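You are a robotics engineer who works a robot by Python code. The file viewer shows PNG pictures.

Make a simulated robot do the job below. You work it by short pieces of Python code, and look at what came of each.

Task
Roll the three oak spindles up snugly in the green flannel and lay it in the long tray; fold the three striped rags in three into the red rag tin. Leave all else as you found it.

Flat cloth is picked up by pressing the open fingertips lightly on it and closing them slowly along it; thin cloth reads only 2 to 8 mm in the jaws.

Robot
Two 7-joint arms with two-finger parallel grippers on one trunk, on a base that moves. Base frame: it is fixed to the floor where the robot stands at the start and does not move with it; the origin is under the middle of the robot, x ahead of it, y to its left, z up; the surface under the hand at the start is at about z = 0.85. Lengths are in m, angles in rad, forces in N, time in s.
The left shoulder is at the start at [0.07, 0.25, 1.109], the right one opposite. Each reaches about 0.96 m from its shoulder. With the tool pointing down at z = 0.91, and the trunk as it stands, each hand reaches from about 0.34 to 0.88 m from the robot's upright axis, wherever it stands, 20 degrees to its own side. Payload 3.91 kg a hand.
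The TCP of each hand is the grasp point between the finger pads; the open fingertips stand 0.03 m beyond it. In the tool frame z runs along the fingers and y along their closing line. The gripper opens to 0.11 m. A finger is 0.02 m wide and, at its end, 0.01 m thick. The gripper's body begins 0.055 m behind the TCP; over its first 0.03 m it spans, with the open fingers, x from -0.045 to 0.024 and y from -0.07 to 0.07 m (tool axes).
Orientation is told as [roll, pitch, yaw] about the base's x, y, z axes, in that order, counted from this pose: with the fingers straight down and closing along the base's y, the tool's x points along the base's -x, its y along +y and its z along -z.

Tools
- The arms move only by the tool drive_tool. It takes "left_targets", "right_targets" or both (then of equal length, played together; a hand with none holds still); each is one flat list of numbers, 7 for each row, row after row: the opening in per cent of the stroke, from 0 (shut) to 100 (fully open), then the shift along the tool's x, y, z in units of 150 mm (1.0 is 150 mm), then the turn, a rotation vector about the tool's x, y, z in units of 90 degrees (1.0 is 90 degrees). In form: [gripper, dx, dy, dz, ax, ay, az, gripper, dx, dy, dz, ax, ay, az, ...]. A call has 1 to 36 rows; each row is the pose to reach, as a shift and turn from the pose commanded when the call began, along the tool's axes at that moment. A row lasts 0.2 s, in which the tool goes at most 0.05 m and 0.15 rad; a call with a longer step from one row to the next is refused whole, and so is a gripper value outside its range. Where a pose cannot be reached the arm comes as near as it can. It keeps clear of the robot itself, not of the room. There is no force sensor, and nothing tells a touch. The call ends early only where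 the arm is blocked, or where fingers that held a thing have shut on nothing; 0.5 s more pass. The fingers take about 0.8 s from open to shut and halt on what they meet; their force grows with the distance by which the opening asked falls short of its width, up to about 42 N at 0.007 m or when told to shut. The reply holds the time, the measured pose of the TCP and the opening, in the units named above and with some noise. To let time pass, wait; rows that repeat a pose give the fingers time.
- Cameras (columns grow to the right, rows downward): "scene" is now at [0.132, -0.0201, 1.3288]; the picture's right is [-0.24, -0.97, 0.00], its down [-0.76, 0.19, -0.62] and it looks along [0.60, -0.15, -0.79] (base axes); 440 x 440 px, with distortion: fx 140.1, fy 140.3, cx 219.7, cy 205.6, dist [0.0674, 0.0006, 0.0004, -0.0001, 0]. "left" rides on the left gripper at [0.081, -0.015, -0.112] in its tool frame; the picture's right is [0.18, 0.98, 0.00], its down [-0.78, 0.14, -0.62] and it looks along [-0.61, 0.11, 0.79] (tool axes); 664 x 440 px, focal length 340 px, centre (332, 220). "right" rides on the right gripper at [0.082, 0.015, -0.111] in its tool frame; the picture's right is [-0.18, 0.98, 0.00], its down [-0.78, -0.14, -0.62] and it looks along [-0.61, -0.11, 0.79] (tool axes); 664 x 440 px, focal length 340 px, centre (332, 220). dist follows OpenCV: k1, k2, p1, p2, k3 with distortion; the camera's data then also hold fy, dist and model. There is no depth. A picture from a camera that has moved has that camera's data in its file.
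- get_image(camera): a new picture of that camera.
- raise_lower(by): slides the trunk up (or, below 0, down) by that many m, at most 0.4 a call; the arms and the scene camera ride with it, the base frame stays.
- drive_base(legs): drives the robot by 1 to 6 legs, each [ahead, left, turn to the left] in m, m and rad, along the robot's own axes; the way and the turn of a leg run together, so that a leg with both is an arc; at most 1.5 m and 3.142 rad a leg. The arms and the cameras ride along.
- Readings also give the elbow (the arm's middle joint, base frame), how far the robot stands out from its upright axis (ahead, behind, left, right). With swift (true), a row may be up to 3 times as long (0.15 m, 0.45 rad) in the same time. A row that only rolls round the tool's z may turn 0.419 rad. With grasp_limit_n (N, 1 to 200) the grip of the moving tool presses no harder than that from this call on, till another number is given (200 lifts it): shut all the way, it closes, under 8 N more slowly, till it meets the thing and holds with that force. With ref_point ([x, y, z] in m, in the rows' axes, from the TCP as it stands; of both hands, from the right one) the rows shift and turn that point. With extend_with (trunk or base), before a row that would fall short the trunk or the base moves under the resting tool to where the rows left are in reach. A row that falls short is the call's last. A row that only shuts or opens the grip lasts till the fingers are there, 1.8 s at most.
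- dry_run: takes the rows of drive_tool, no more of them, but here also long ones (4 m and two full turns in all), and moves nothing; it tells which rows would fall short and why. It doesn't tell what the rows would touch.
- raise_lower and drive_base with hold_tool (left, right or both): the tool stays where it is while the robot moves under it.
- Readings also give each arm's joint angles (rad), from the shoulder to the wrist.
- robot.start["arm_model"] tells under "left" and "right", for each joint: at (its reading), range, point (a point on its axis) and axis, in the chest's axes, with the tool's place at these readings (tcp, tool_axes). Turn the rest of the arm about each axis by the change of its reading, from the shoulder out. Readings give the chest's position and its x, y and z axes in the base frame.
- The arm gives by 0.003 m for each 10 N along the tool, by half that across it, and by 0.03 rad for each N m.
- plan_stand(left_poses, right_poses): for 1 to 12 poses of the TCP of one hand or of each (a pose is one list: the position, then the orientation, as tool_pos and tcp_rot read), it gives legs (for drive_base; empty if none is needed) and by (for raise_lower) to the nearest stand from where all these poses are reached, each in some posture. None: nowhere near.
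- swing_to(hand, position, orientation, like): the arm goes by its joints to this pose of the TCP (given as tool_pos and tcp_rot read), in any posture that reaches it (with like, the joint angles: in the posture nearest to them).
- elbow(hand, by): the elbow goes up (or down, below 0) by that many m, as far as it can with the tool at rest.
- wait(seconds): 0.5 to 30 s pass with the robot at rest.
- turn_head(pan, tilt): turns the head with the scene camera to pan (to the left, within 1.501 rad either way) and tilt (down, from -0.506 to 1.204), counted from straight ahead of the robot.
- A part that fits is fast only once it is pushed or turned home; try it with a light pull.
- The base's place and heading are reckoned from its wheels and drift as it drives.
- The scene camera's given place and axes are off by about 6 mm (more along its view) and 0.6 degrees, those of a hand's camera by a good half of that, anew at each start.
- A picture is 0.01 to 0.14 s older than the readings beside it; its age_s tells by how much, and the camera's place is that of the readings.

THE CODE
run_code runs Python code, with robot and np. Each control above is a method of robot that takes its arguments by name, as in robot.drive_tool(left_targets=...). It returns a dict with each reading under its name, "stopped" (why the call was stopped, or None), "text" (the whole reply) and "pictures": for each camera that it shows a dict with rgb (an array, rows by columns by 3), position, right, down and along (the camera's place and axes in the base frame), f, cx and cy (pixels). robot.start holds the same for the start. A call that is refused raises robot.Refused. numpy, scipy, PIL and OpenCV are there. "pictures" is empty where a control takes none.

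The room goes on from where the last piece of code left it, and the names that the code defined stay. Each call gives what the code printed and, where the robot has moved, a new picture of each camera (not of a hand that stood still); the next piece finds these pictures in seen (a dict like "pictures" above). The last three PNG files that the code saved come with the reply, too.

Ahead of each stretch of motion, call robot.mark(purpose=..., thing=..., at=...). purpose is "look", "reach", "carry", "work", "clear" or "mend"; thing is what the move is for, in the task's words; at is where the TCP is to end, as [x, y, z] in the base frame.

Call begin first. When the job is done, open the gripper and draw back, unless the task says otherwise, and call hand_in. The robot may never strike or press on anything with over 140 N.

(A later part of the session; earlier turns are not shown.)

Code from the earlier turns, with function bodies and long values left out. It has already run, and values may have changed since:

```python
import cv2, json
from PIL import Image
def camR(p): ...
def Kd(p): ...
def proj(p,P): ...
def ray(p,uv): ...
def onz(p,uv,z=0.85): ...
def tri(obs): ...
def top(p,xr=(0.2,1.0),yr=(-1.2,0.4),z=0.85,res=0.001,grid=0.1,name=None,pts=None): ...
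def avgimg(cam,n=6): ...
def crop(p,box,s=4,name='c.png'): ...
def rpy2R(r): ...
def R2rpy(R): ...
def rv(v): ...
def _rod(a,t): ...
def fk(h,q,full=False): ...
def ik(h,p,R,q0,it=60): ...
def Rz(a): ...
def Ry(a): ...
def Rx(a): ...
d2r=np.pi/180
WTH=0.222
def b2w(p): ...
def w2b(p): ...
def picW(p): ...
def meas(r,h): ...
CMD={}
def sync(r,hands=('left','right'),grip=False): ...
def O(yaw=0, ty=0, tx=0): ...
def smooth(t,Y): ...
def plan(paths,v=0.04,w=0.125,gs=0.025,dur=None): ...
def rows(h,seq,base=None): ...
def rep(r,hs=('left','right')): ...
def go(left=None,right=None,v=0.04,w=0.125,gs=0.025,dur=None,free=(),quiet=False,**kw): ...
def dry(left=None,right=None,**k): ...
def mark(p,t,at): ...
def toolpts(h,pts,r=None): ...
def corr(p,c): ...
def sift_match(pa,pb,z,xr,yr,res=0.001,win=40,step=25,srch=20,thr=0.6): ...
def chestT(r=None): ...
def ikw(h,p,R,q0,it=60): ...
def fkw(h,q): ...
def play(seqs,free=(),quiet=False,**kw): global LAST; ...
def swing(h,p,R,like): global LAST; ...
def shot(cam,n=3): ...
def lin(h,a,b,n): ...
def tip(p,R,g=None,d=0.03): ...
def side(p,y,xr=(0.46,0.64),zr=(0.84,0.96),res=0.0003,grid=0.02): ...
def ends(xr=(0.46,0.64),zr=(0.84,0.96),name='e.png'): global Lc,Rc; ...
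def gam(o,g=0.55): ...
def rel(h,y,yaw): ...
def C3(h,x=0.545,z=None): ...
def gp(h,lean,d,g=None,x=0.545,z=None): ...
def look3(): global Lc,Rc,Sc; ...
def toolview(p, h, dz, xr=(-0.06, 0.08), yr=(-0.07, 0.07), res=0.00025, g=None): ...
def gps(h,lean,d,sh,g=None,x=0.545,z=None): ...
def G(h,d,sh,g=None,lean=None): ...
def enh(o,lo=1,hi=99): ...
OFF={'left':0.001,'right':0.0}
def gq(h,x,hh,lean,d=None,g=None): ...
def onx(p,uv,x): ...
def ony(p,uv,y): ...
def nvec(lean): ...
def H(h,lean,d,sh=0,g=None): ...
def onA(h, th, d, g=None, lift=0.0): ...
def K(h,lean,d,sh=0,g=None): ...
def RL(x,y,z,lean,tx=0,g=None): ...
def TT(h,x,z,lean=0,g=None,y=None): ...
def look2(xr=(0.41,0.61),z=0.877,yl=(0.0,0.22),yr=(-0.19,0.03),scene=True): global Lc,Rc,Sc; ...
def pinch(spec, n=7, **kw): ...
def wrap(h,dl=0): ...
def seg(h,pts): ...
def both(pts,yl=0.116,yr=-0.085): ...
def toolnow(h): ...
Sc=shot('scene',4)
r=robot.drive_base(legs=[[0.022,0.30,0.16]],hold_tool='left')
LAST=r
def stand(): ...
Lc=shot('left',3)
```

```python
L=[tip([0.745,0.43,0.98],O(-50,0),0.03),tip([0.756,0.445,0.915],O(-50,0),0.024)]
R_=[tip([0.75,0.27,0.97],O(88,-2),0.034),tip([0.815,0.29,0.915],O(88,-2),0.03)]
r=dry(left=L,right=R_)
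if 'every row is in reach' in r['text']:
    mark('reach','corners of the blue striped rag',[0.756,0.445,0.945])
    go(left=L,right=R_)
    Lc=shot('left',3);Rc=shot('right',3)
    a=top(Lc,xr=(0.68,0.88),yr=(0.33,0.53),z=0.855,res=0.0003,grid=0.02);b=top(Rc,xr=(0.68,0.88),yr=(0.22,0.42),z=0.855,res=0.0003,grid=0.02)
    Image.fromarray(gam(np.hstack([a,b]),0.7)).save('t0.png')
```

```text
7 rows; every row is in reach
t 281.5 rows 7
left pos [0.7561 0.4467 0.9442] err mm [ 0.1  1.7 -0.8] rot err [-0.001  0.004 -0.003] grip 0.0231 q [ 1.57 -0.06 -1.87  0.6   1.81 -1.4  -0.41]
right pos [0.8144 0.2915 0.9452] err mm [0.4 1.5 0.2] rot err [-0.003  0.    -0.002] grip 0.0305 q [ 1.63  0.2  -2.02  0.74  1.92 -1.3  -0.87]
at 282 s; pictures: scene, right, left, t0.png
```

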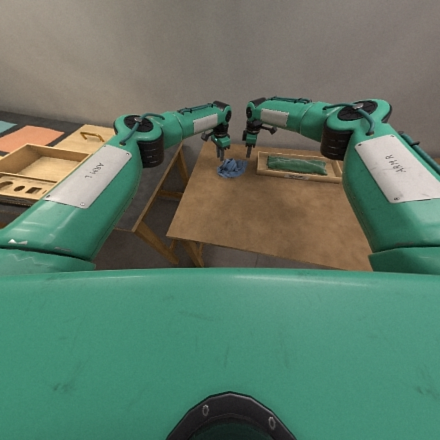

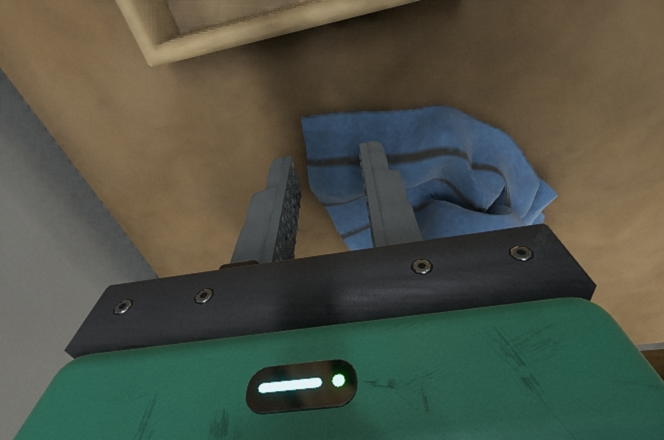

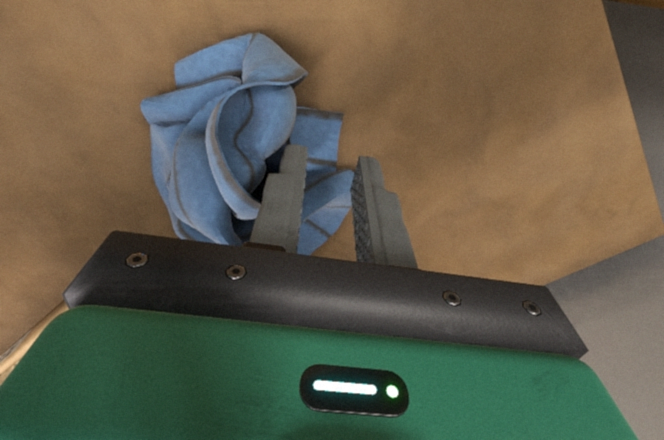

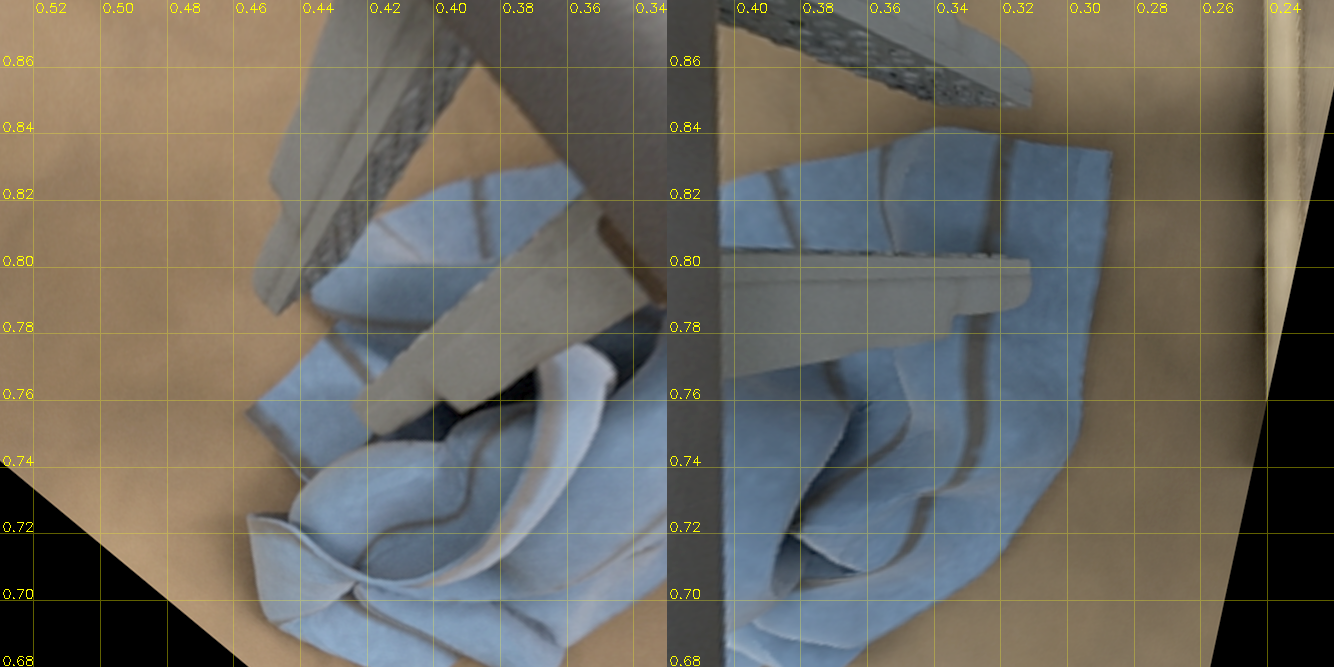

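```python
mark('reach','corners of the blue striped rag',[0.7543,0.4394,0.883])
OL=O(-50,0);OR=O(84,0)
L=[tip([0.761,0.445,0.885],OL,0.021),tip([0.7605,0.444,0.861],OL,0.021),tip([0.7545,0.4388,0.8585],OL,0.021),tip([0.7543,0.4386,0.8528],OL,0.021)]
R_=[tip([0.820,0.296,0.885],OR,0.024),tip([0.8205,0.299,0.864],OR,0.024),tip([0.8205,0.299,0.8585],OR,0.024),tip([0.8205,0.299,0.8518],OR,0.024)]
go(left=L,right=R_,v=[0.02,0.015,0.008,0.006])
def zoom2(s=3,box=(230,40,450,230)):
    global Lc,Rc
    Lc=shot('left',2);Rc=shot('right',2)
    Image.fromarray(gam(np.hstack([crop(Lc,box,s,None),crop(Rc,box,s,None)]),0.65)).save('a.png')
zoom2()
```

```text
t 283.0 rows 6
left pos [0.7547 0.4409 0.8842] err mm [0.4 2.3 1.4] rot err [ 0.001 -0.001 -0.002] grip 0.0202 q [ 1.46 -0.11 -1.86  0.51  1.76 -1.34 -0.44]
right pos [0.8216 0.3012 0.8845] err mm [1.1 2.2 2.7] rot err [ 0.     0.    -0.002] grip 0.0235 q [ 1.49  0.08 -1.98  0.47  1.91 -1.31 -0.92]
at 283 s; pictures: scene, right, left, a.png
```

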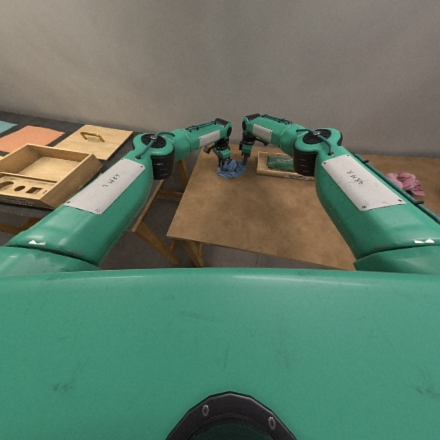

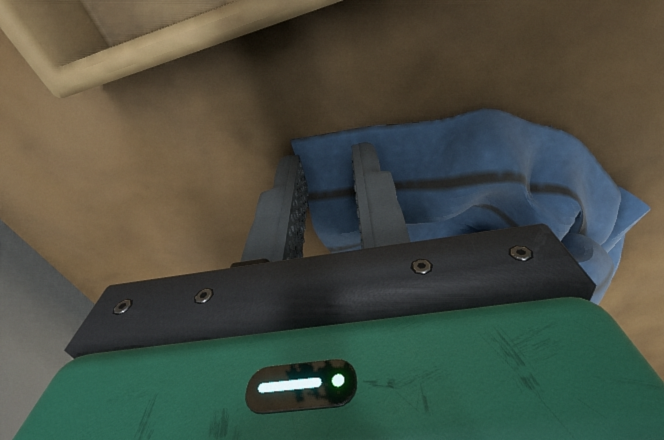

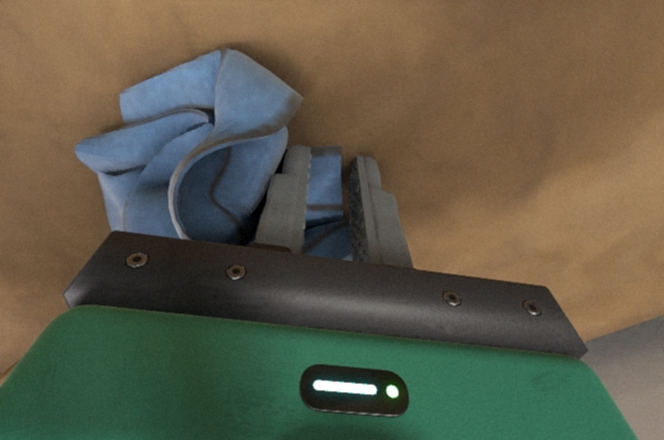

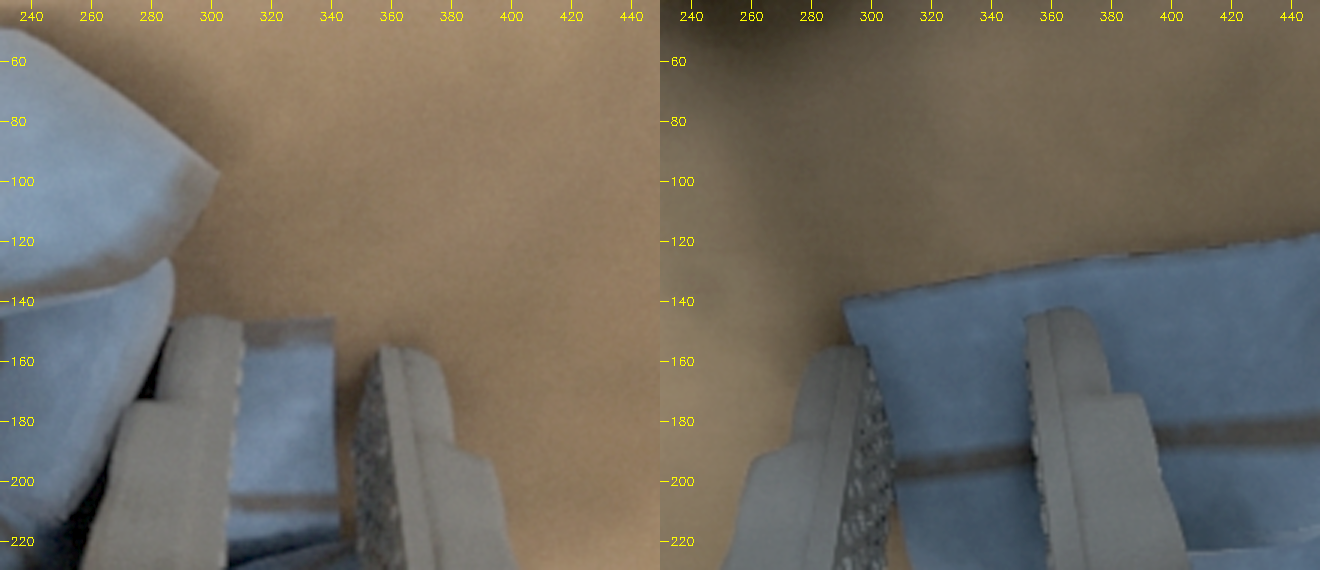

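```python
mark('work','corners of the blue striped rag',[0.762,0.445,0.883])
OL=O(-50,2.3,1.9);OR=O(84,2.0,0)
sq={}
for h,c0,c1,R1 in (('left',[0.7543,0.4386,0.8522],[0.7612,0.4444,0.8522],OL),('right',[0.8205,0.299,0.8520],[0.8265,0.2984,0.8520],OR)):
    g0=CMD[h][2];a=tip(c0,R1,g0);b=tip(c1,R1,0.0)
    sq[h]=[a]+lin(h,a,b,6)+[b]
play(sq)
zoom2()
```

```text
t 284.7 rows 8
left pos [0.7637 0.4469 0.8835] err mm [1.3 1.5 1.3] rot err [-0.006  0.004 -0.003] grip 0.0 q [ 1.42 -0.25 -1.82  0.16  1.8  -1.42 -0.65]
right pos [0.8292 0.3006 0.8845] err mm [1.7 2.2 2.5] rot err [ 0.005 -0.004 -0.004] grip 0.0 q [ 1.41 -0.1  -1.95  0.04  1.95 -1.43 -1.15]
at 285 s; pictures: scene, right, left, a.png
```

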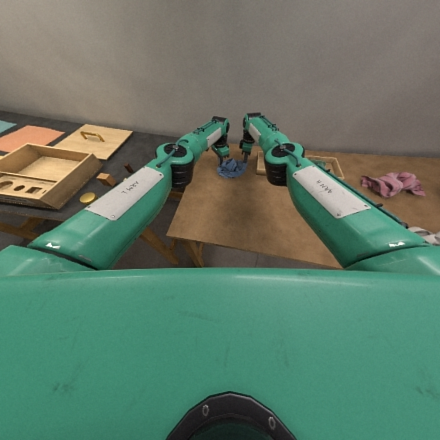

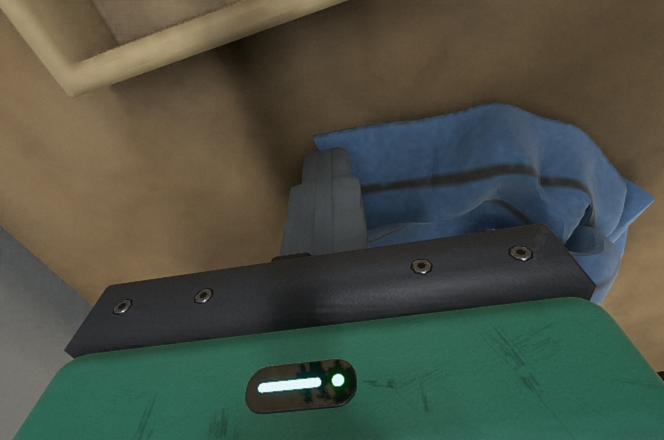

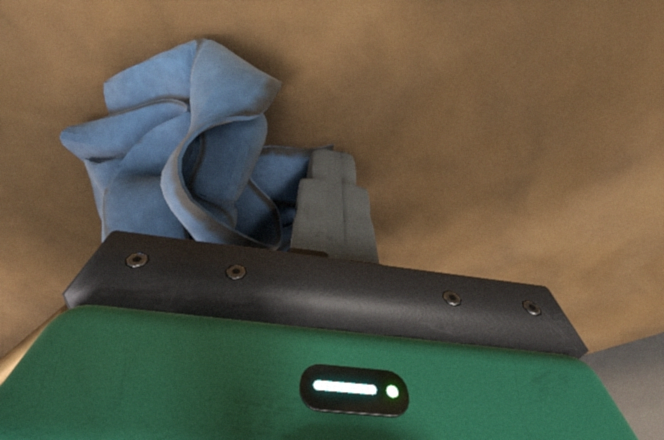

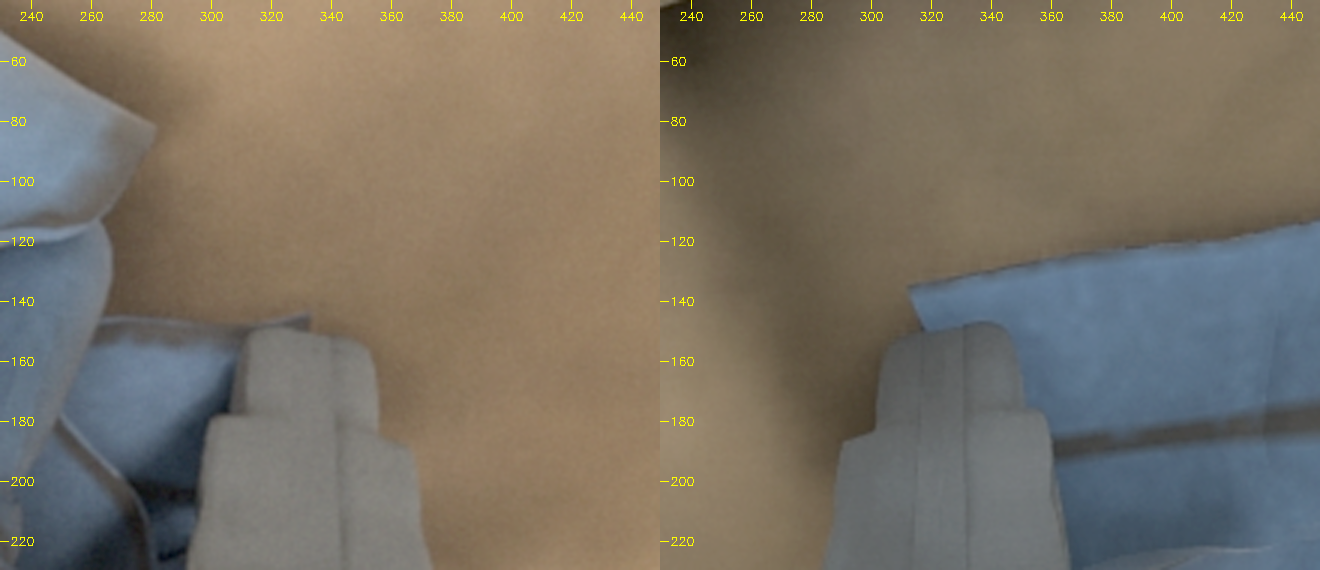

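```python
B=onz(Lc,(333,146),0.8545)[0];A=onz(Rc,(312,135),0.8545)[0];print(B,A, onz(Lc,(265,146),0.8545)[0],onz(Rc,(400,122),0.8545)[0])
sB=np.array([-0.77,-0.64,0]);eB=np.array([0.64,-0.77,0]);sA=np.array([-0.995,0.10,0]);eA=np.array([0.10,0.995,0])
def at(C,e,s,de,ds,z): 
    p=C+e*de+s*ds-np.array([0.001,0.002,0]);p[2]=z;return p
mark('mend','corners of the blue striped rag',[0.745,0.432,0.883])
O1=O(-50,0.8,0.7);O0=O(-50,0,0);OR=O(84,0,0)
L=[tip(at(B,eB,sB,0.011,0.002,0.859),O1,0.0),tip(at(B,eB,sB,0.011,0.009,0.858),O1,0.0),tip(at(B,eB,sB,0.011,0.009,0.8526),O1,0.0),tip(at(B,eB,sB,0.011,0.028,0.8528),O1,0.038),tip(at(B,eB,sB,0.011,0.028,0.8524),O0,0.038)]
R_=[tip(at(A,eA,sA,0.012,0.006,0.863),OR,0.004),tip(at(A,eA,sA,0.012,0.018,0.866),OR,0.02),tip(at(A,eA,sA,0.012,0.027,0.864),OR,0.038),tip(at(A,eA,sA,0.012,0.028,0.856),OR,0.038),tip(at(A,eA,sA,0.012,0.028,0.8524),OR,0.038)]
go(left=L,right=R_,dur=[1,1,1.5,4,1])
zoom2()
```

```text
[0.7532 0.4559 0.8545] [0.8304 0.2828 0.8545] [0.734  0.4314 0.8545] [0.7914 0.2885 0.8545]
STOPPED None [('right hand out of reach, approached as far as the arm can', 'row 1 (row 1: joint 4 at its end (1 is at the shoulder); short by 0.008 m and 0.017 rad)')]
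left pos [0.7579 0.4469 0.8886] err mm [20.2 19.4  6.2] rot err [-0.015  0.012 -0.004] grip 0.0 q [ 1.48 -0.12 -1.9   0.47  1.83 -1.35 -0.48]
right pos [0.832  0.2996 0.8854] err mm [29.2  4.   3. ] rot err [-0.003  0.023 -0.002] grip 0.0041 q [ 1.41 -0.11 -1.96  0.02  1.94 -1.42 -1.15]
Traceback (most recent call last):
  File "code98", line 9, in <module>
    go(left=L,right=R_,dur=[1,1,1.5,4,1])
    ~~^^^^^^^^^^^^^^^^^^^^^^^^^^^^^^^^^^^
  File "code9", line 69, in go
    return play(plan(paths,v,w,gs,dur),free,quiet,**kw)
  File "code22", line 11, in play
    print('STOPPED',r['stopped'],short);rep(r,hs);sync(r,hs);raise RuntimeError('stopped')
                                                             ^^^^^^^^^^^^^^^^^^^^^^^^^^^^^
RuntimeError: stopped
at 286 s; pictures: scene, right, left
```

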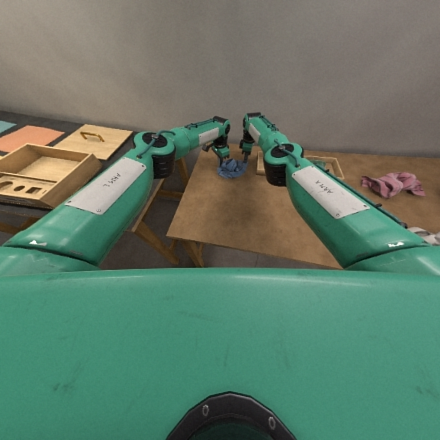

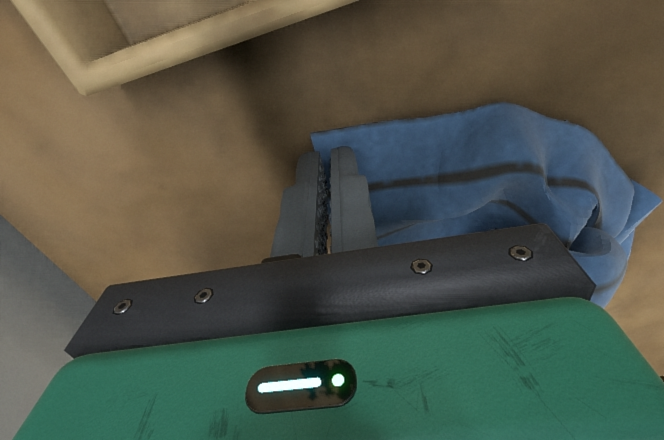

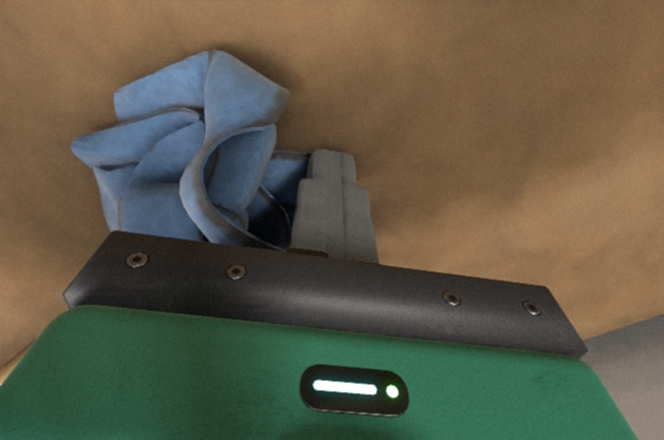

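```python
sync(LAST,grip=True);CMD['left']=(CMD['left'][0],CMD['left'][1],0.0)
print(CMD['right'][0],LAST['right_joint angles'],[ (j['range']) for j in robot.start['arm_model']['right']['joints']] if isinstance(robot.start['arm_model']['right'],dict) and 'joints' in robot.start['arm_model']['right'] else robot.start['arm_model']['right'])
for tgt,Rr in (([0.815,0.298,0.875],O(84,-3)),([0.803,0.297,0.872],O(84,0)),([0.826,0.299,0.875],O(84,-2))):
    dry(right=[tip(tgt,Rr,0.02)])
```

```text
[0.832  0.2996 0.8854] [1.412, -0.11, -1.957, 0.023, 1.939, -1.422, -1.154] {'at': [2.26998, 1.21772, -1.92929, 2.08445, -1.21335, 1.72055, -2.29074], 'range': [[-1.15192, 2.96706], [-0.40143, 2.56563], [-2.56563, 2.56563], [0.03491, 2.51327], [-2.86234, 2.86234], [-2.00713, 2.00713], [-3.00197, 3.00197]], 'point': [[0.0658, -0.1733, 0.0008], [0.0658, -0.2489, 0.0008], [0.0974, -0.3615, 0.0278], [0.1893, -0.6177, 0.0966], [0.2798, -0.5428, 0.1214], [0.4438, -0.3558, 0.1594], [0.4438, -0.3556, 0.1044]], 'axis': [[0.0, -1.0, 0.001], [0.6465, -0.0007, -0.7629], [0.2638, -0.9381, 0.2245], [-0.3542, 0.1222, 0.9271], [0.6518, 0.7432, 0.151], [-0.7522, 0.659, 0.0031], [-0.0011, 0.0034, -1.0]], 'slides': [False, False, False, False, False, False, False], 'tcp': [0.4436, -0.3552, -0.0306], 'tool_axes': [[-1.0, -0.0005, 0.0011], [-0.0005, 1.0, 0.0034], [-0.0011, 0.0034, -1.0]]}
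1 rows; every row is in reach
1 rows; every row is in reach
1 rows; every row is in reach
at 286 s; pictures: scene
```

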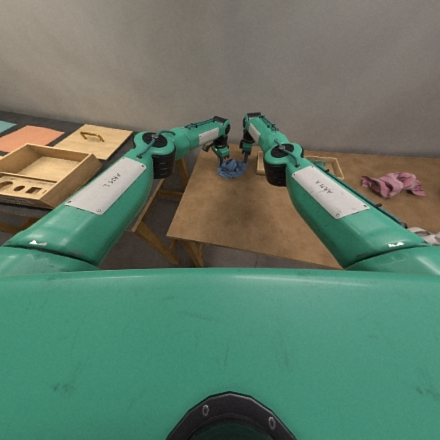

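```python
L=[tip(at(B,eB,sB,0.011,0.009,0.858),O1,0.0),tip(at(B,eB,sB,0.011,0.009,0.8526),O1,0.0),tip(at(B,eB,sB,0.011,0.028,0.8528),O1,0.038),tip(at(B,eB,sB,0.011,0.028,0.8524),O0,0.038)]
A2=np.array([0.8325,0.2855,0.8545])
R_=[tip([0.816,0.298,0.875],O(84,-3),0.02),tip(at(A2,eA,sA,0.012,0.027,0.870),O(84,-1),0.038),tip(at(A2,eA,sA,0.012,0.028,0.857),OR,0.038),tip(at(A2,eA,sA,0.012,0.028,0.8524),OR,0.038)]
r=dry(left=L,right=R_,dur=[1,2,4,1])
if 'every row is in reach' in r['text']:
    go(left=L,right=R_,dur=[1,2,4,1]);zoom2()
```

```text
8 rows; every row is in reach
t 289.0 rows 8
left pos [0.7371 0.4267 0.8843] err mm [-0.6 -0.8  1.9] rot err [-0.     0.004  0.007] grip 0.0377 q [ 1.5  -0.07 -1.9   0.66  1.79 -1.31 -0.33]
right pos [0.8008 0.2972 0.8844] err mm [-4.1 -1.1  2. ] rot err [-0.002 -0.002  0.001] grip 0.0377 q [ 1.55  0.17 -2.03  0.7   1.92 -1.25 -0.8 ]
at 289 s; pictures: scene, right, left, a.png
```

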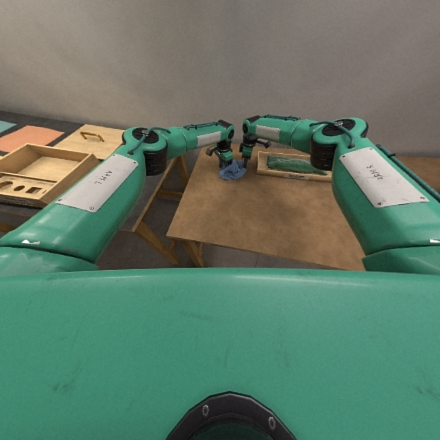

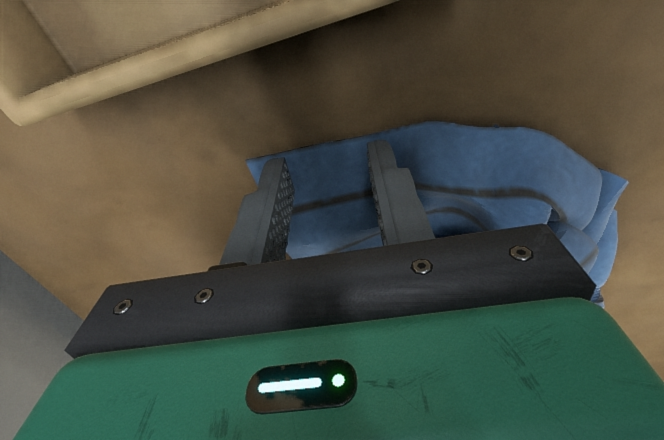

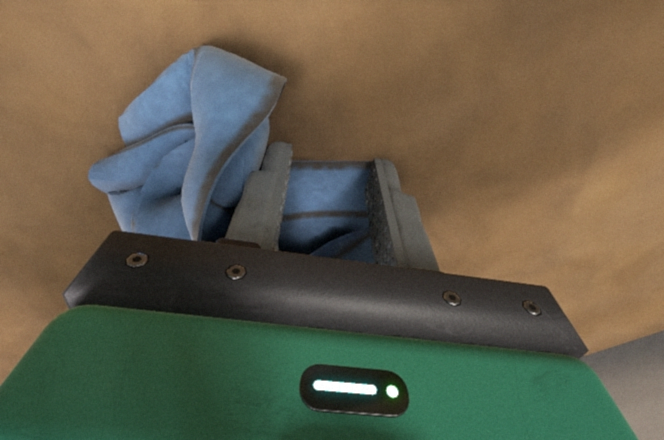

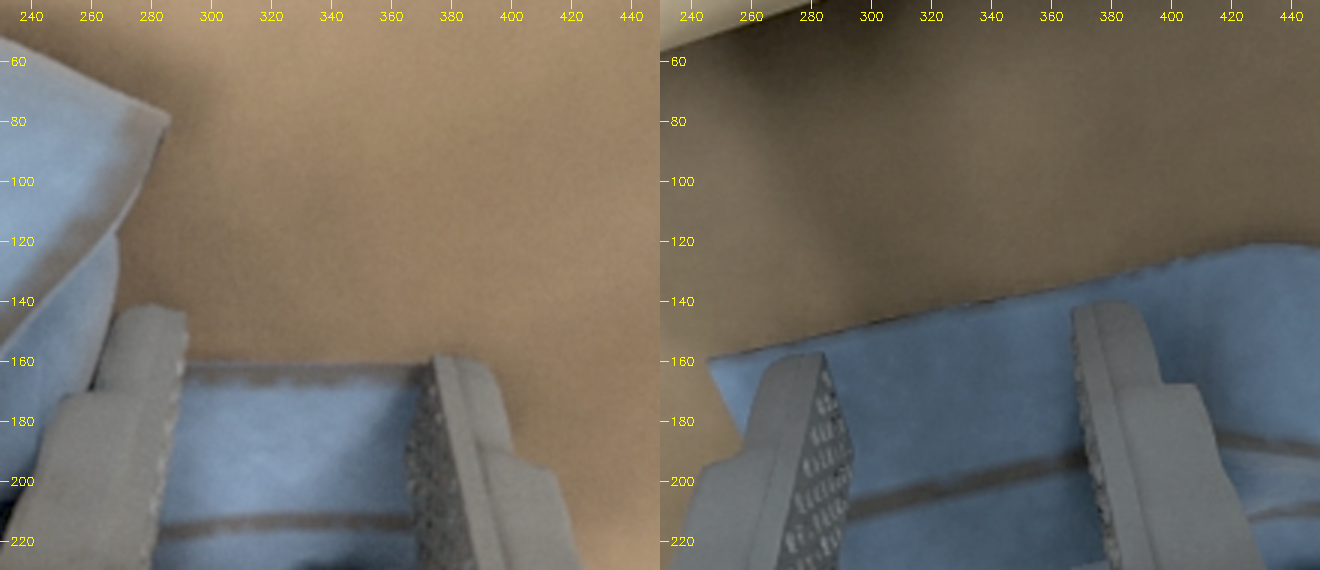

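```python
mark('work','corners of the blue striped rag',[0.738,0.428,0.883])
pinch({'left':[0.001,0.0,0],'right':[-0.003,0,0]},8)
zoom2()
```

```text
t 292.7 rows 9
left pos [0.7381 0.4265 0.8843] err mm [-0.6 -0.9  1.9] rot err [0.003 0.004 0.007] grip 0.0 q [ 1.5  -0.07 -1.9   0.65  1.79 -1.32 -0.34]
right pos [0.7976 0.297  0.8844] err mm [-4.3 -1.3  2. ] rot err [ 0.005 -0.003  0.007] grip 0.0025 q [ 1.55  0.19 -2.03  0.74  1.91 -1.24 -0.8 ]
at 293 s; pictures: scene, right, left, a.png
```

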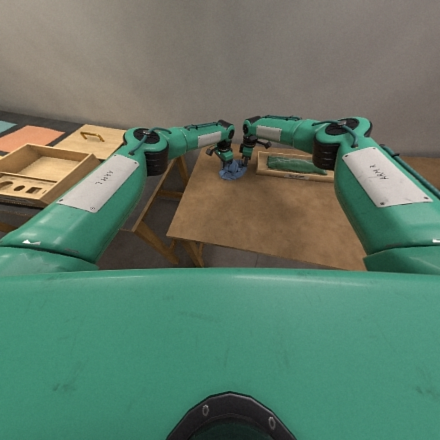

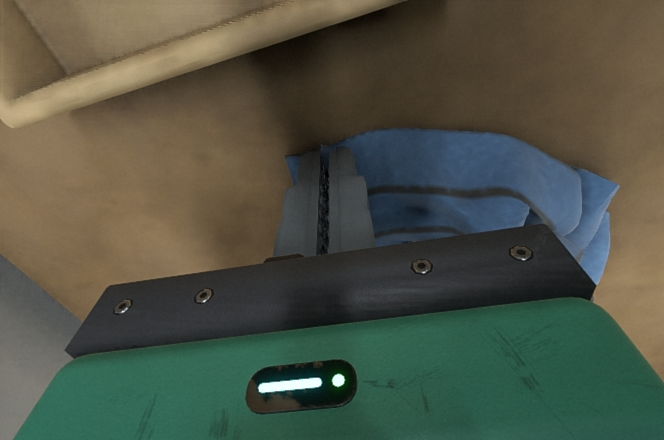

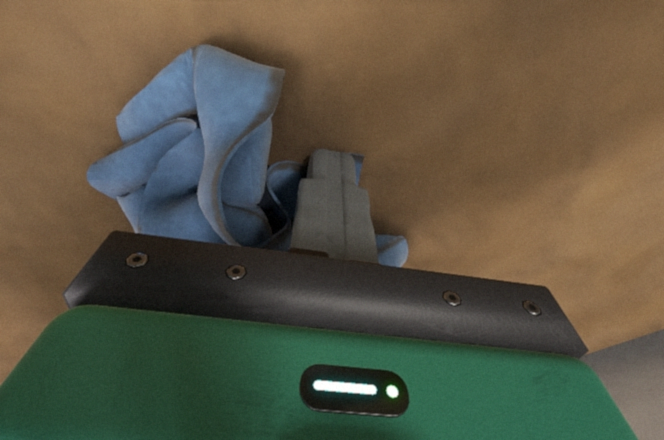

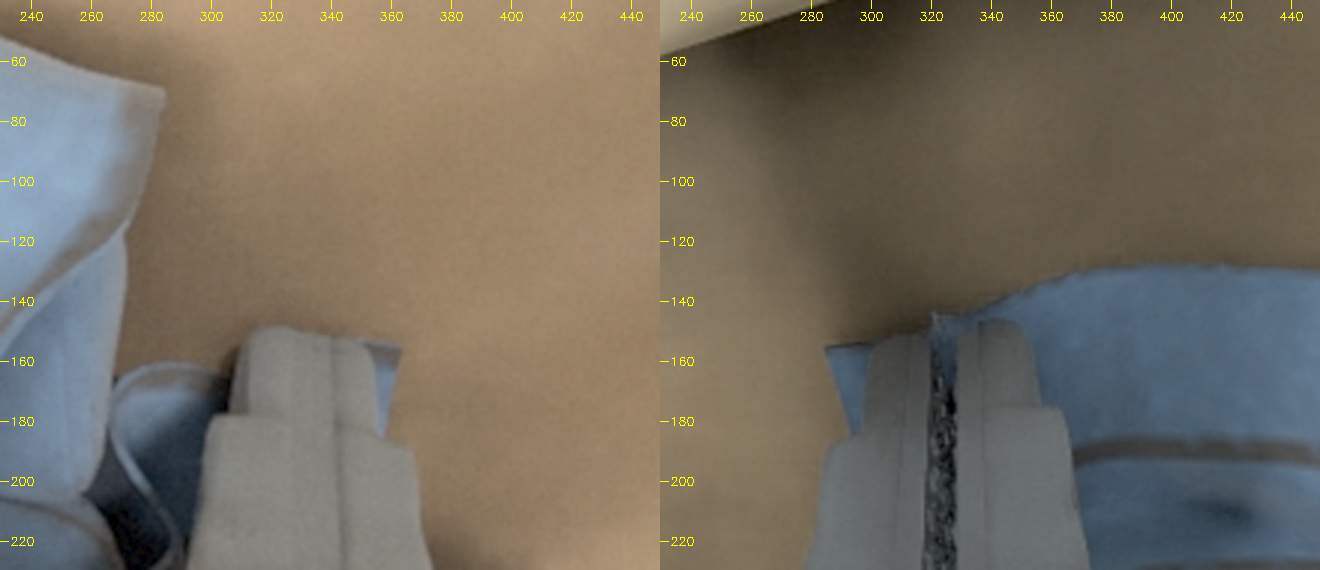

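```python
mark('mend','corner of the blue striped rag',[0.745,0.50,0.883])
pl=CMD['left'][0].copy();pr=CMD['right'][0].copy()
go(left=[(pl+[0.008,0.075,0.0],O(-52,0,0),0.0)],right=[(pr+[-0.015,-0.015,0.035],O(84,-2),0.0)],v=0.012)
zoom2(2,(170,0,500,260))
Image.fromarray(gam(top(Lc,xr=(0.64,0.84),yr=(0.37,0.57),z=0.855,res=0.0003,grid=0.02),0.7)).save('t0.png')
```

```text
t 294.5 rows 7
left pos [0.7462 0.5008 0.8844] err mm [-0.5 -1.7  2. ] rot err [-0.001  0.004  0.005] grip 0.0 q [ 1.5   0.04 -1.91  0.68  1.8  -1.31 -0.46]
right pos [0.7827 0.2816 0.918 ] err mm [-4.1 -1.7  0.6] rot err [0.005 0.001 0.005] grip 0.0024 q [ 1.65  0.28 -2.06  0.95  1.89 -1.21 -0.7 ]
at 295 s; pictures: scene, right, left, a.png, t0.png
```

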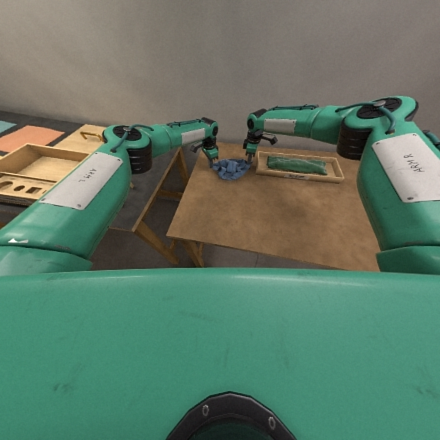

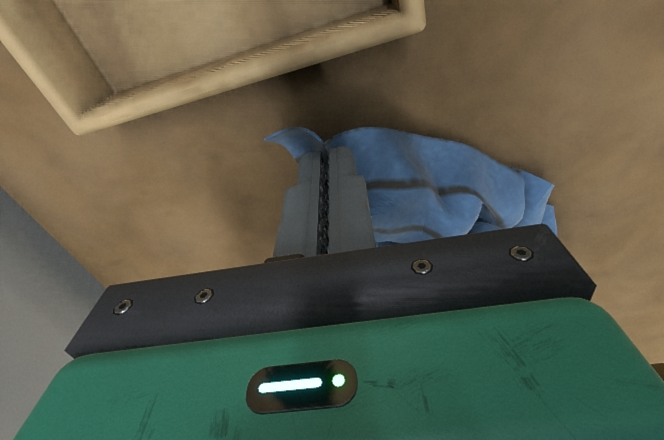

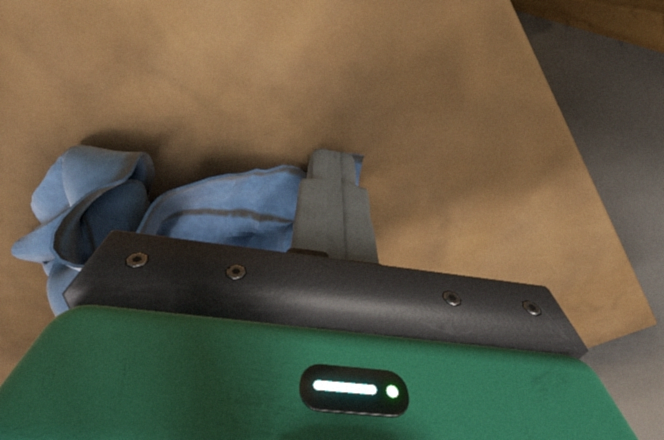

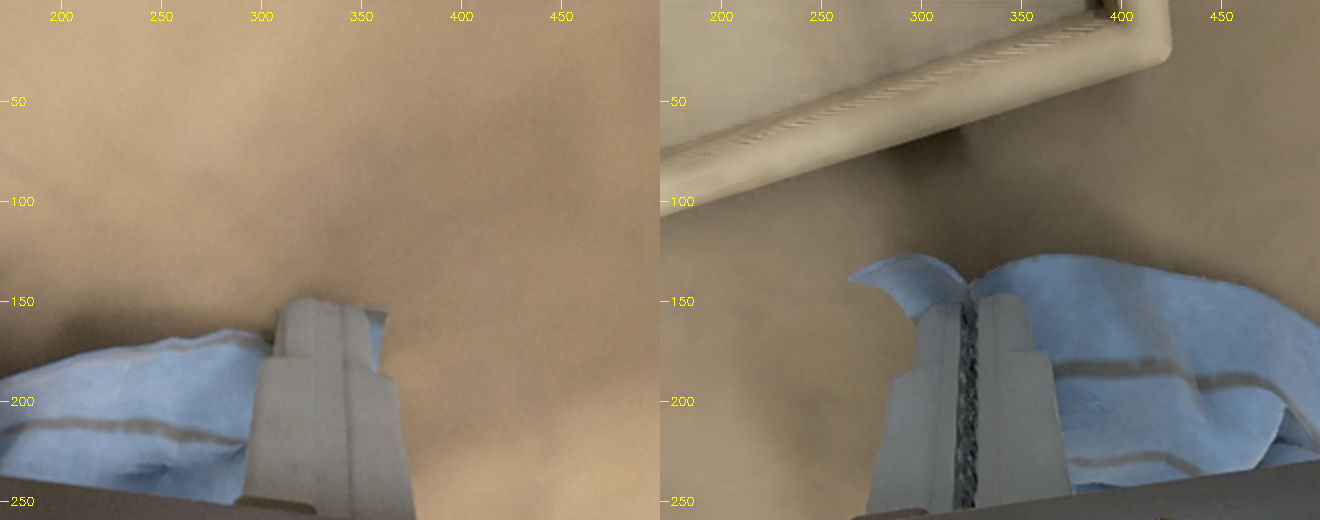

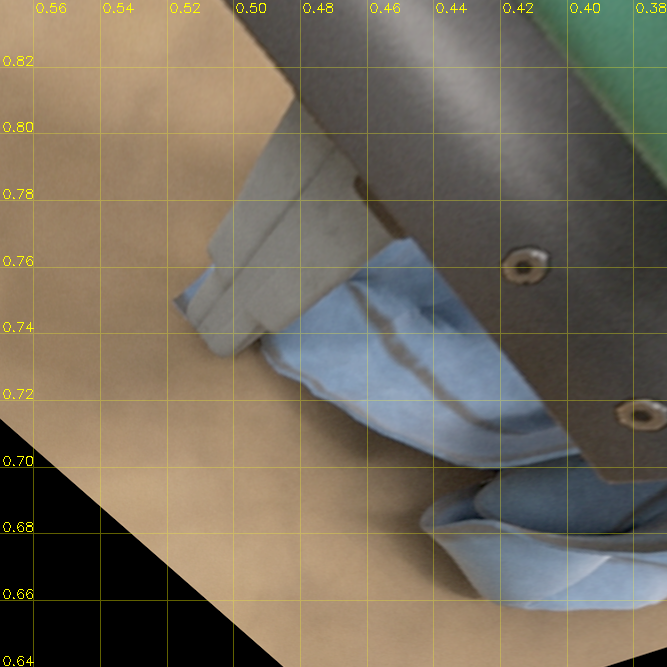

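```python
go(left=[tip([0.7465,0.502,0.866],O(-50,0,0),0.004),tip([0.741,0.488,0.882],O(-42,0,0),0.04)],dur=[1,2])
Lc=shot('left',3)
Image.fromarray(gam(top(Lc,xr=(0.66,0.82),yr=(0.39,0.55),z=0.855,res=0.0002,grid=0.02),0.7)).save('t0.png')
```

```text
t 296.2 rows 3
left pos [0.7416 0.4873 0.9123] err mm [ 0.6 -0.7  0.3] rot err [0.001 0.004 0.001] grip 0.0398 q [ 1.56  0.05 -1.92  0.74  1.82 -1.32 -0.24]
at 296 s; pictures: scene, left, t0.png
```

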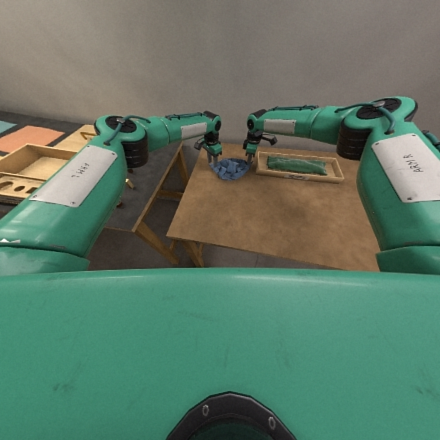

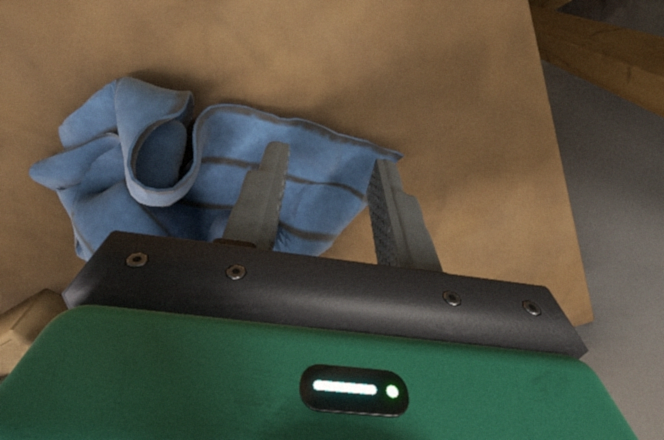

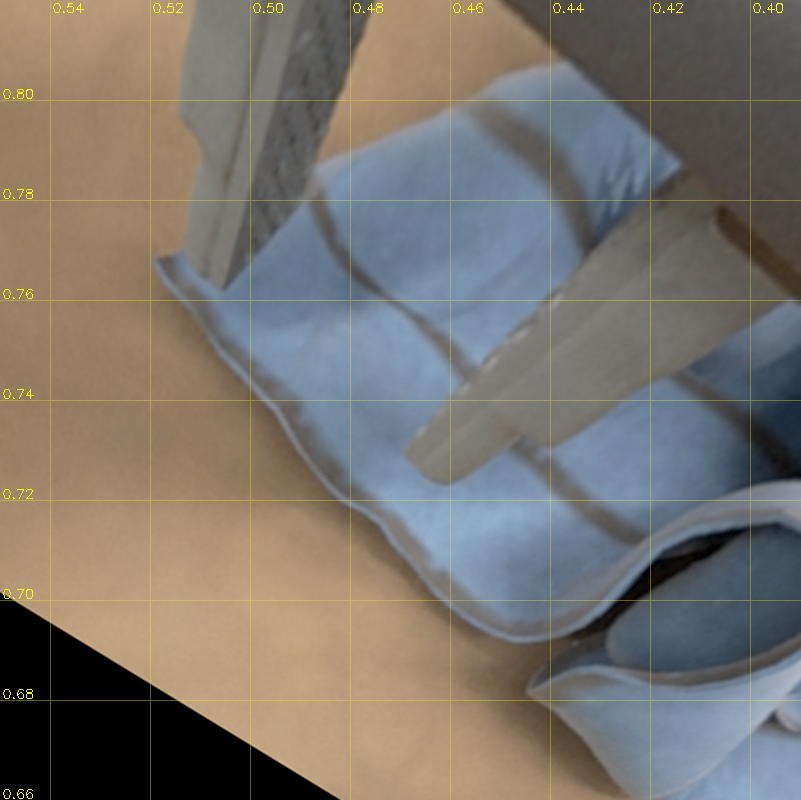

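```python
O0=O(-51,0,0)
go(left=[tip([0.7495,0.4905,0.868],O0,0.04),tip([0.7495,0.4905,0.8525],O0,0.04)],v=0.012)
Lp=shot('left',1)
mark('work','corners of the blue striped rag',[0.7495,0.4905,0.883])
pinch({'left':[0,0,0]},8)
Lc=shot('left',2)
Image.fromarray(gam(np.hstack([crop(Lp,(230,40,450,230),3,None),crop(Lc,(230,40,450,230),3,None)]),0.65)).save('a.png')
```

```text
t 297.2 rows 3
left pos [0.75   0.4903 0.8843] err mm [ 0.5 -0.2  1.8] rot err [-0.     0.002  0.001] grip 0.0398 q [ 1.49  0.01 -1.9   0.63  1.8  -1.31 -0.46]
t 301.0 rows 9
left pos [0.7504 0.4902 0.8845] err mm [ 0.9 -0.3  2. ] rot err [-0.001  0.002  0.003] grip 0.0025 q [ 1.49  0.   -1.9   0.62  1.79 -1.31 -0.46]
at 301 s; pictures: scene, left, a.png
```

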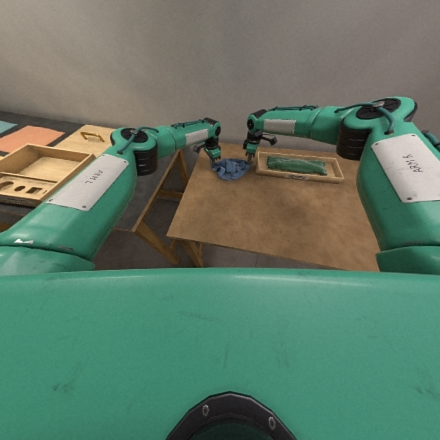

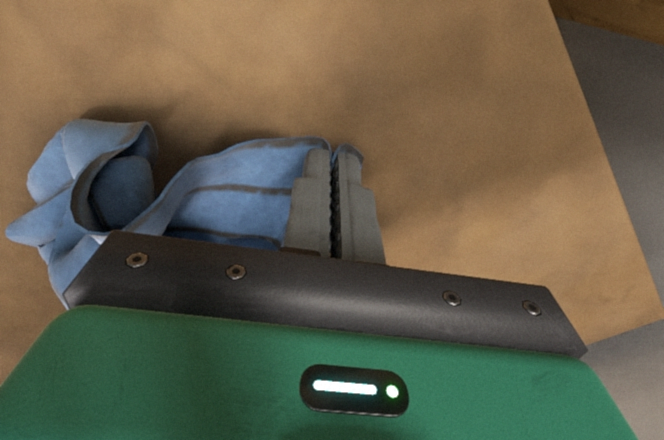

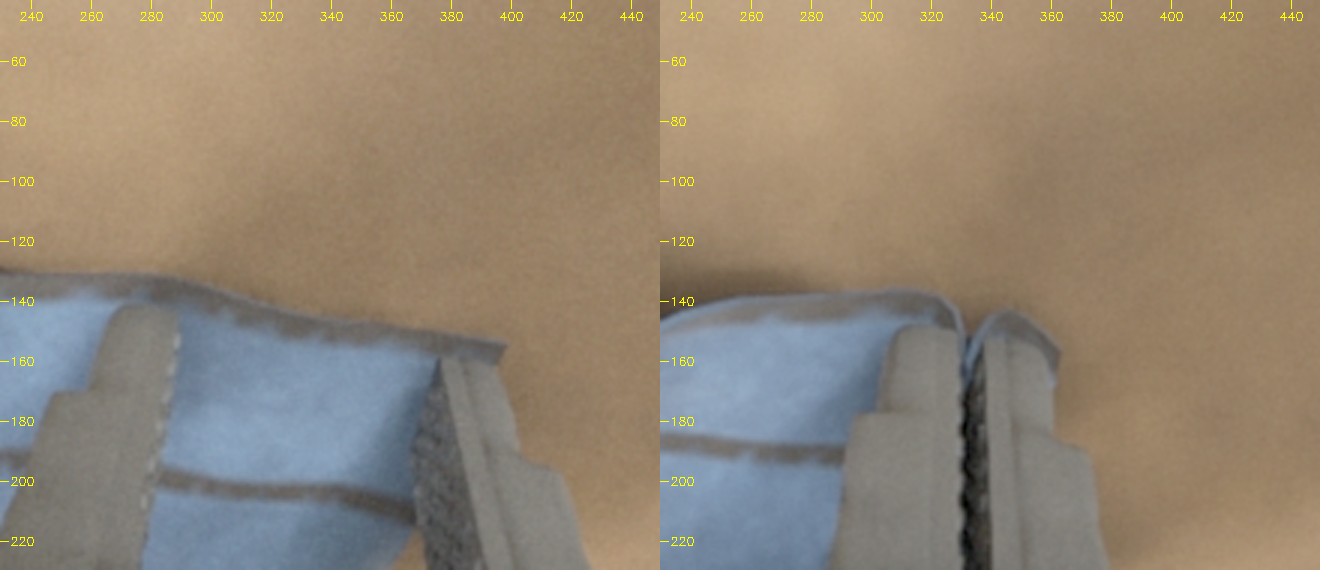

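```python
def pair(c,z,th,sp,g=0.0,lean=0,dz=0):
    # two hands on an edge: centre c, edge normal heading th (deg), spacing sp; lean: body along the normal
    t=th*d2r;n=np.array([np.cos(t),np.sin(t),0]);e=np.array([-np.sin(t),np.cos(t),0]);p=np.array([c[0],c[1],z])
    return (tip(p+e*sp/2+[0,0,OFF['left']+dz],Rz(t)@O(-90,lean),g),tip(p-e*sp/2+[0,0,-dz],Rz(t)@O(90,lean),g))
def pp(lst): return dict(left=[a for a,b in lst],right=[b for a,b in lst])
W1=[(tip([0.735,0.49,0.95],O(-65,-2),0.0),tip([0.76,0.275,0.96],O(88,-3),0.0)),pair((0.68,0.375),1.08,4,0.225),pair((0.62,0.37),1.20,4,0.225)]
r=dry(**pp(W1))
if 'every row is in reach' in r['text']:
    mark('work','blue striped rag',[0.61,0.48,1.23])
    go(**pp(W1),v=0.035)
    Sc=shot('scene',4);Lc=shot('left',1);Rc=shot('right',1)
    Image.fromarray(gam(crop(Sc,(150,60,300,220),6,None),0.8)).save('b.png')
```

```text
10 rows; every row is in reach
t 303.8 rows 11
left pos [0.6136 0.4805 1.2312] err mm [ 1.4 -1.7  0.2] rot err [-0.     0.003  0.009] grip 0.0025 q [ 2.04  0.31 -1.73  1.3   2.   -1.68 -0.69]
right pos [0.6241 0.2556 1.2309] err mm [-3.8 -2.2  0.9] rot err [0.003 0.005 0.003] grip 0.0024 q [ 2.2   0.54 -1.93  1.52  2.1  -1.59 -0.58]
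at 304 s; pictures: scene, right, left, b.png
```

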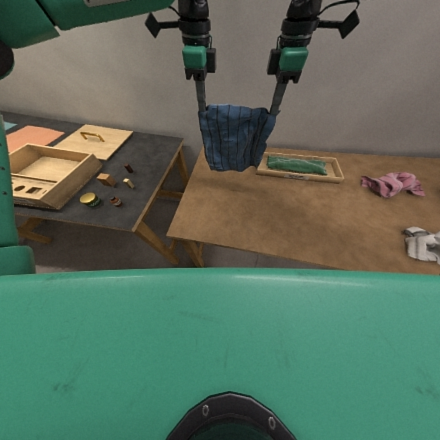

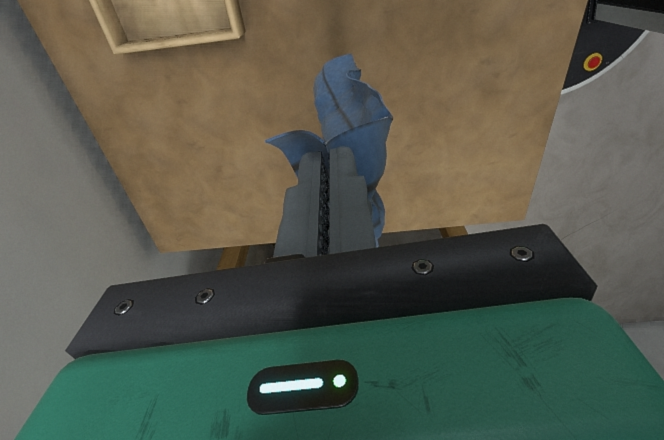

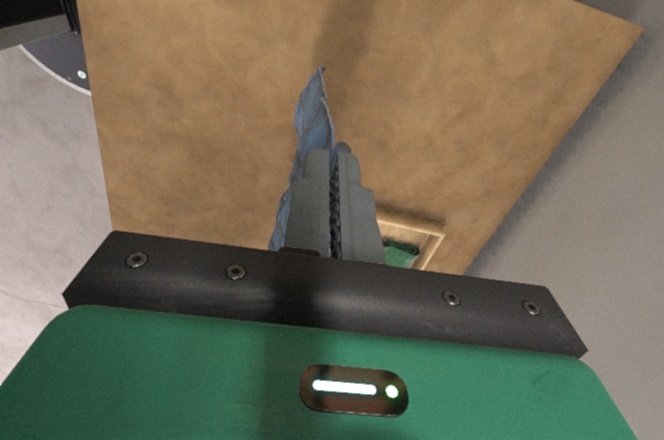

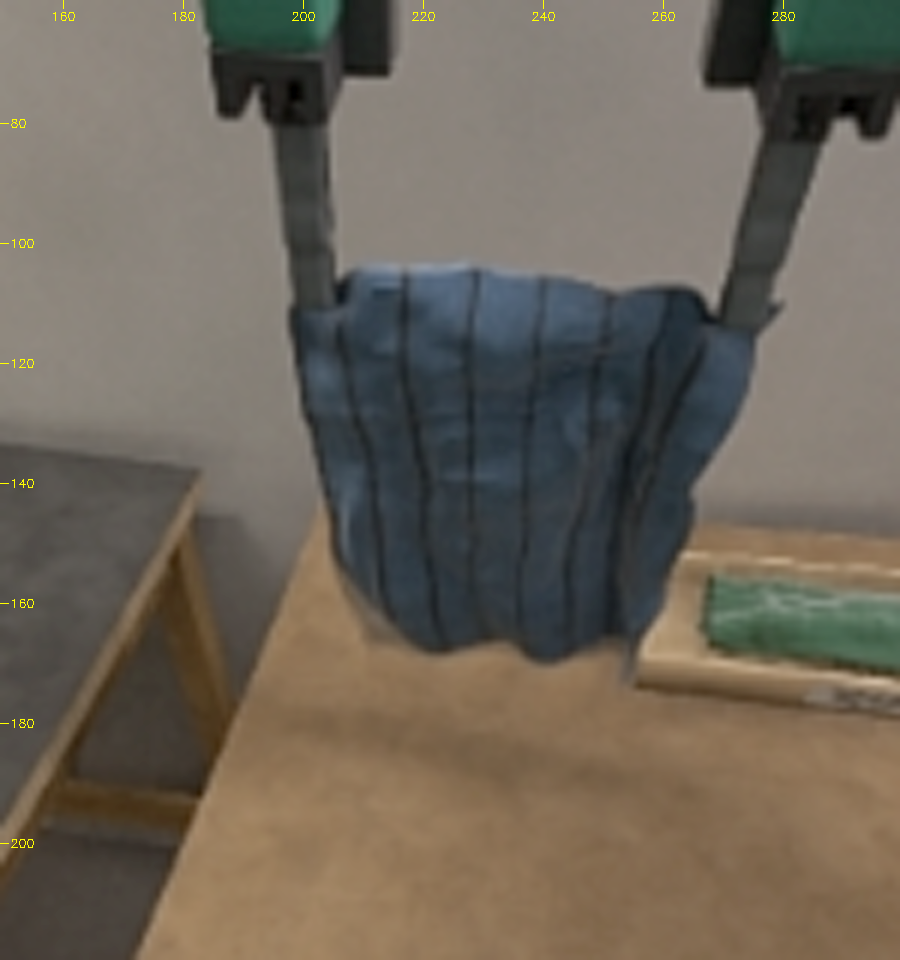

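```python
def front(p,c,th,er=(-0.2,0.2),zr=(0.84,1.3),res=0.0006,grid=0.05):
    t=th*d2r;e=np.array([-np.sin(t),np.cos(t),0])
    es=np.arange(er[1],er[0],-res);zs=np.arange(zr[1],zr[0],-res)
    Z,E=np.meshgrid(zs,es,indexing='ij')
    P=np.stack([c[0]+E.ravel()*e[0],c[1]+E.ravel()*e[1],Z.ravel()],1)
    uv=np.nan_to_num(proj(p,P),nan=-10).astype(np.float32).reshape(Z.shape+(2,))
    o=cv2.remap(np.ascontiguousarray(p['rgb']),uv[...,0],uv[...,1],cv2.INTER_CUBIC);o=gam(o,0.7);o2=o.copy()
    for x in np.arange(np.ceil(er[0]/grid)*grid,er[1],grid):
        k=int((er[1]-x)/res);cv2.line(o2,(k,0),(k,o.shape[0]),(255,255,0),1)
        for q in (o,o2): cv2.putText(q,'%.2f'%x,(k+2,12),0,0.4,(255,255,0),1)
    for z in np.arange(np.ceil(zr[0]/grid)*grid,zr[1],grid):
        k=int((zr[1]-z)/res);cv2.line(o2,(0,k),(o.shape[1],k),(255,255,0),1)
        for q in (o,o2): cv2.putText(q,'%.2f'%z,(2,k-2),0,0.4,(255,255,0),1)
    return cv2.addWeighted(o,0.75,o2,0.25,0)
Sc=shot('scene',5);Lc=shot('left',1);Rc=shot('right',1)
Image.fromarray(front(Sc,(0.615,0.37),4,res=0.0005)).save('a.png')
Image.fromarray(gam(np.hstack([crop(Lc,(230,30,450,260),3,None),crop(Rc,(230,30,450,260),3,None)]),0.65)).save('b.png')
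```

```text
at 307 s; pictures: a.png, b.png
```

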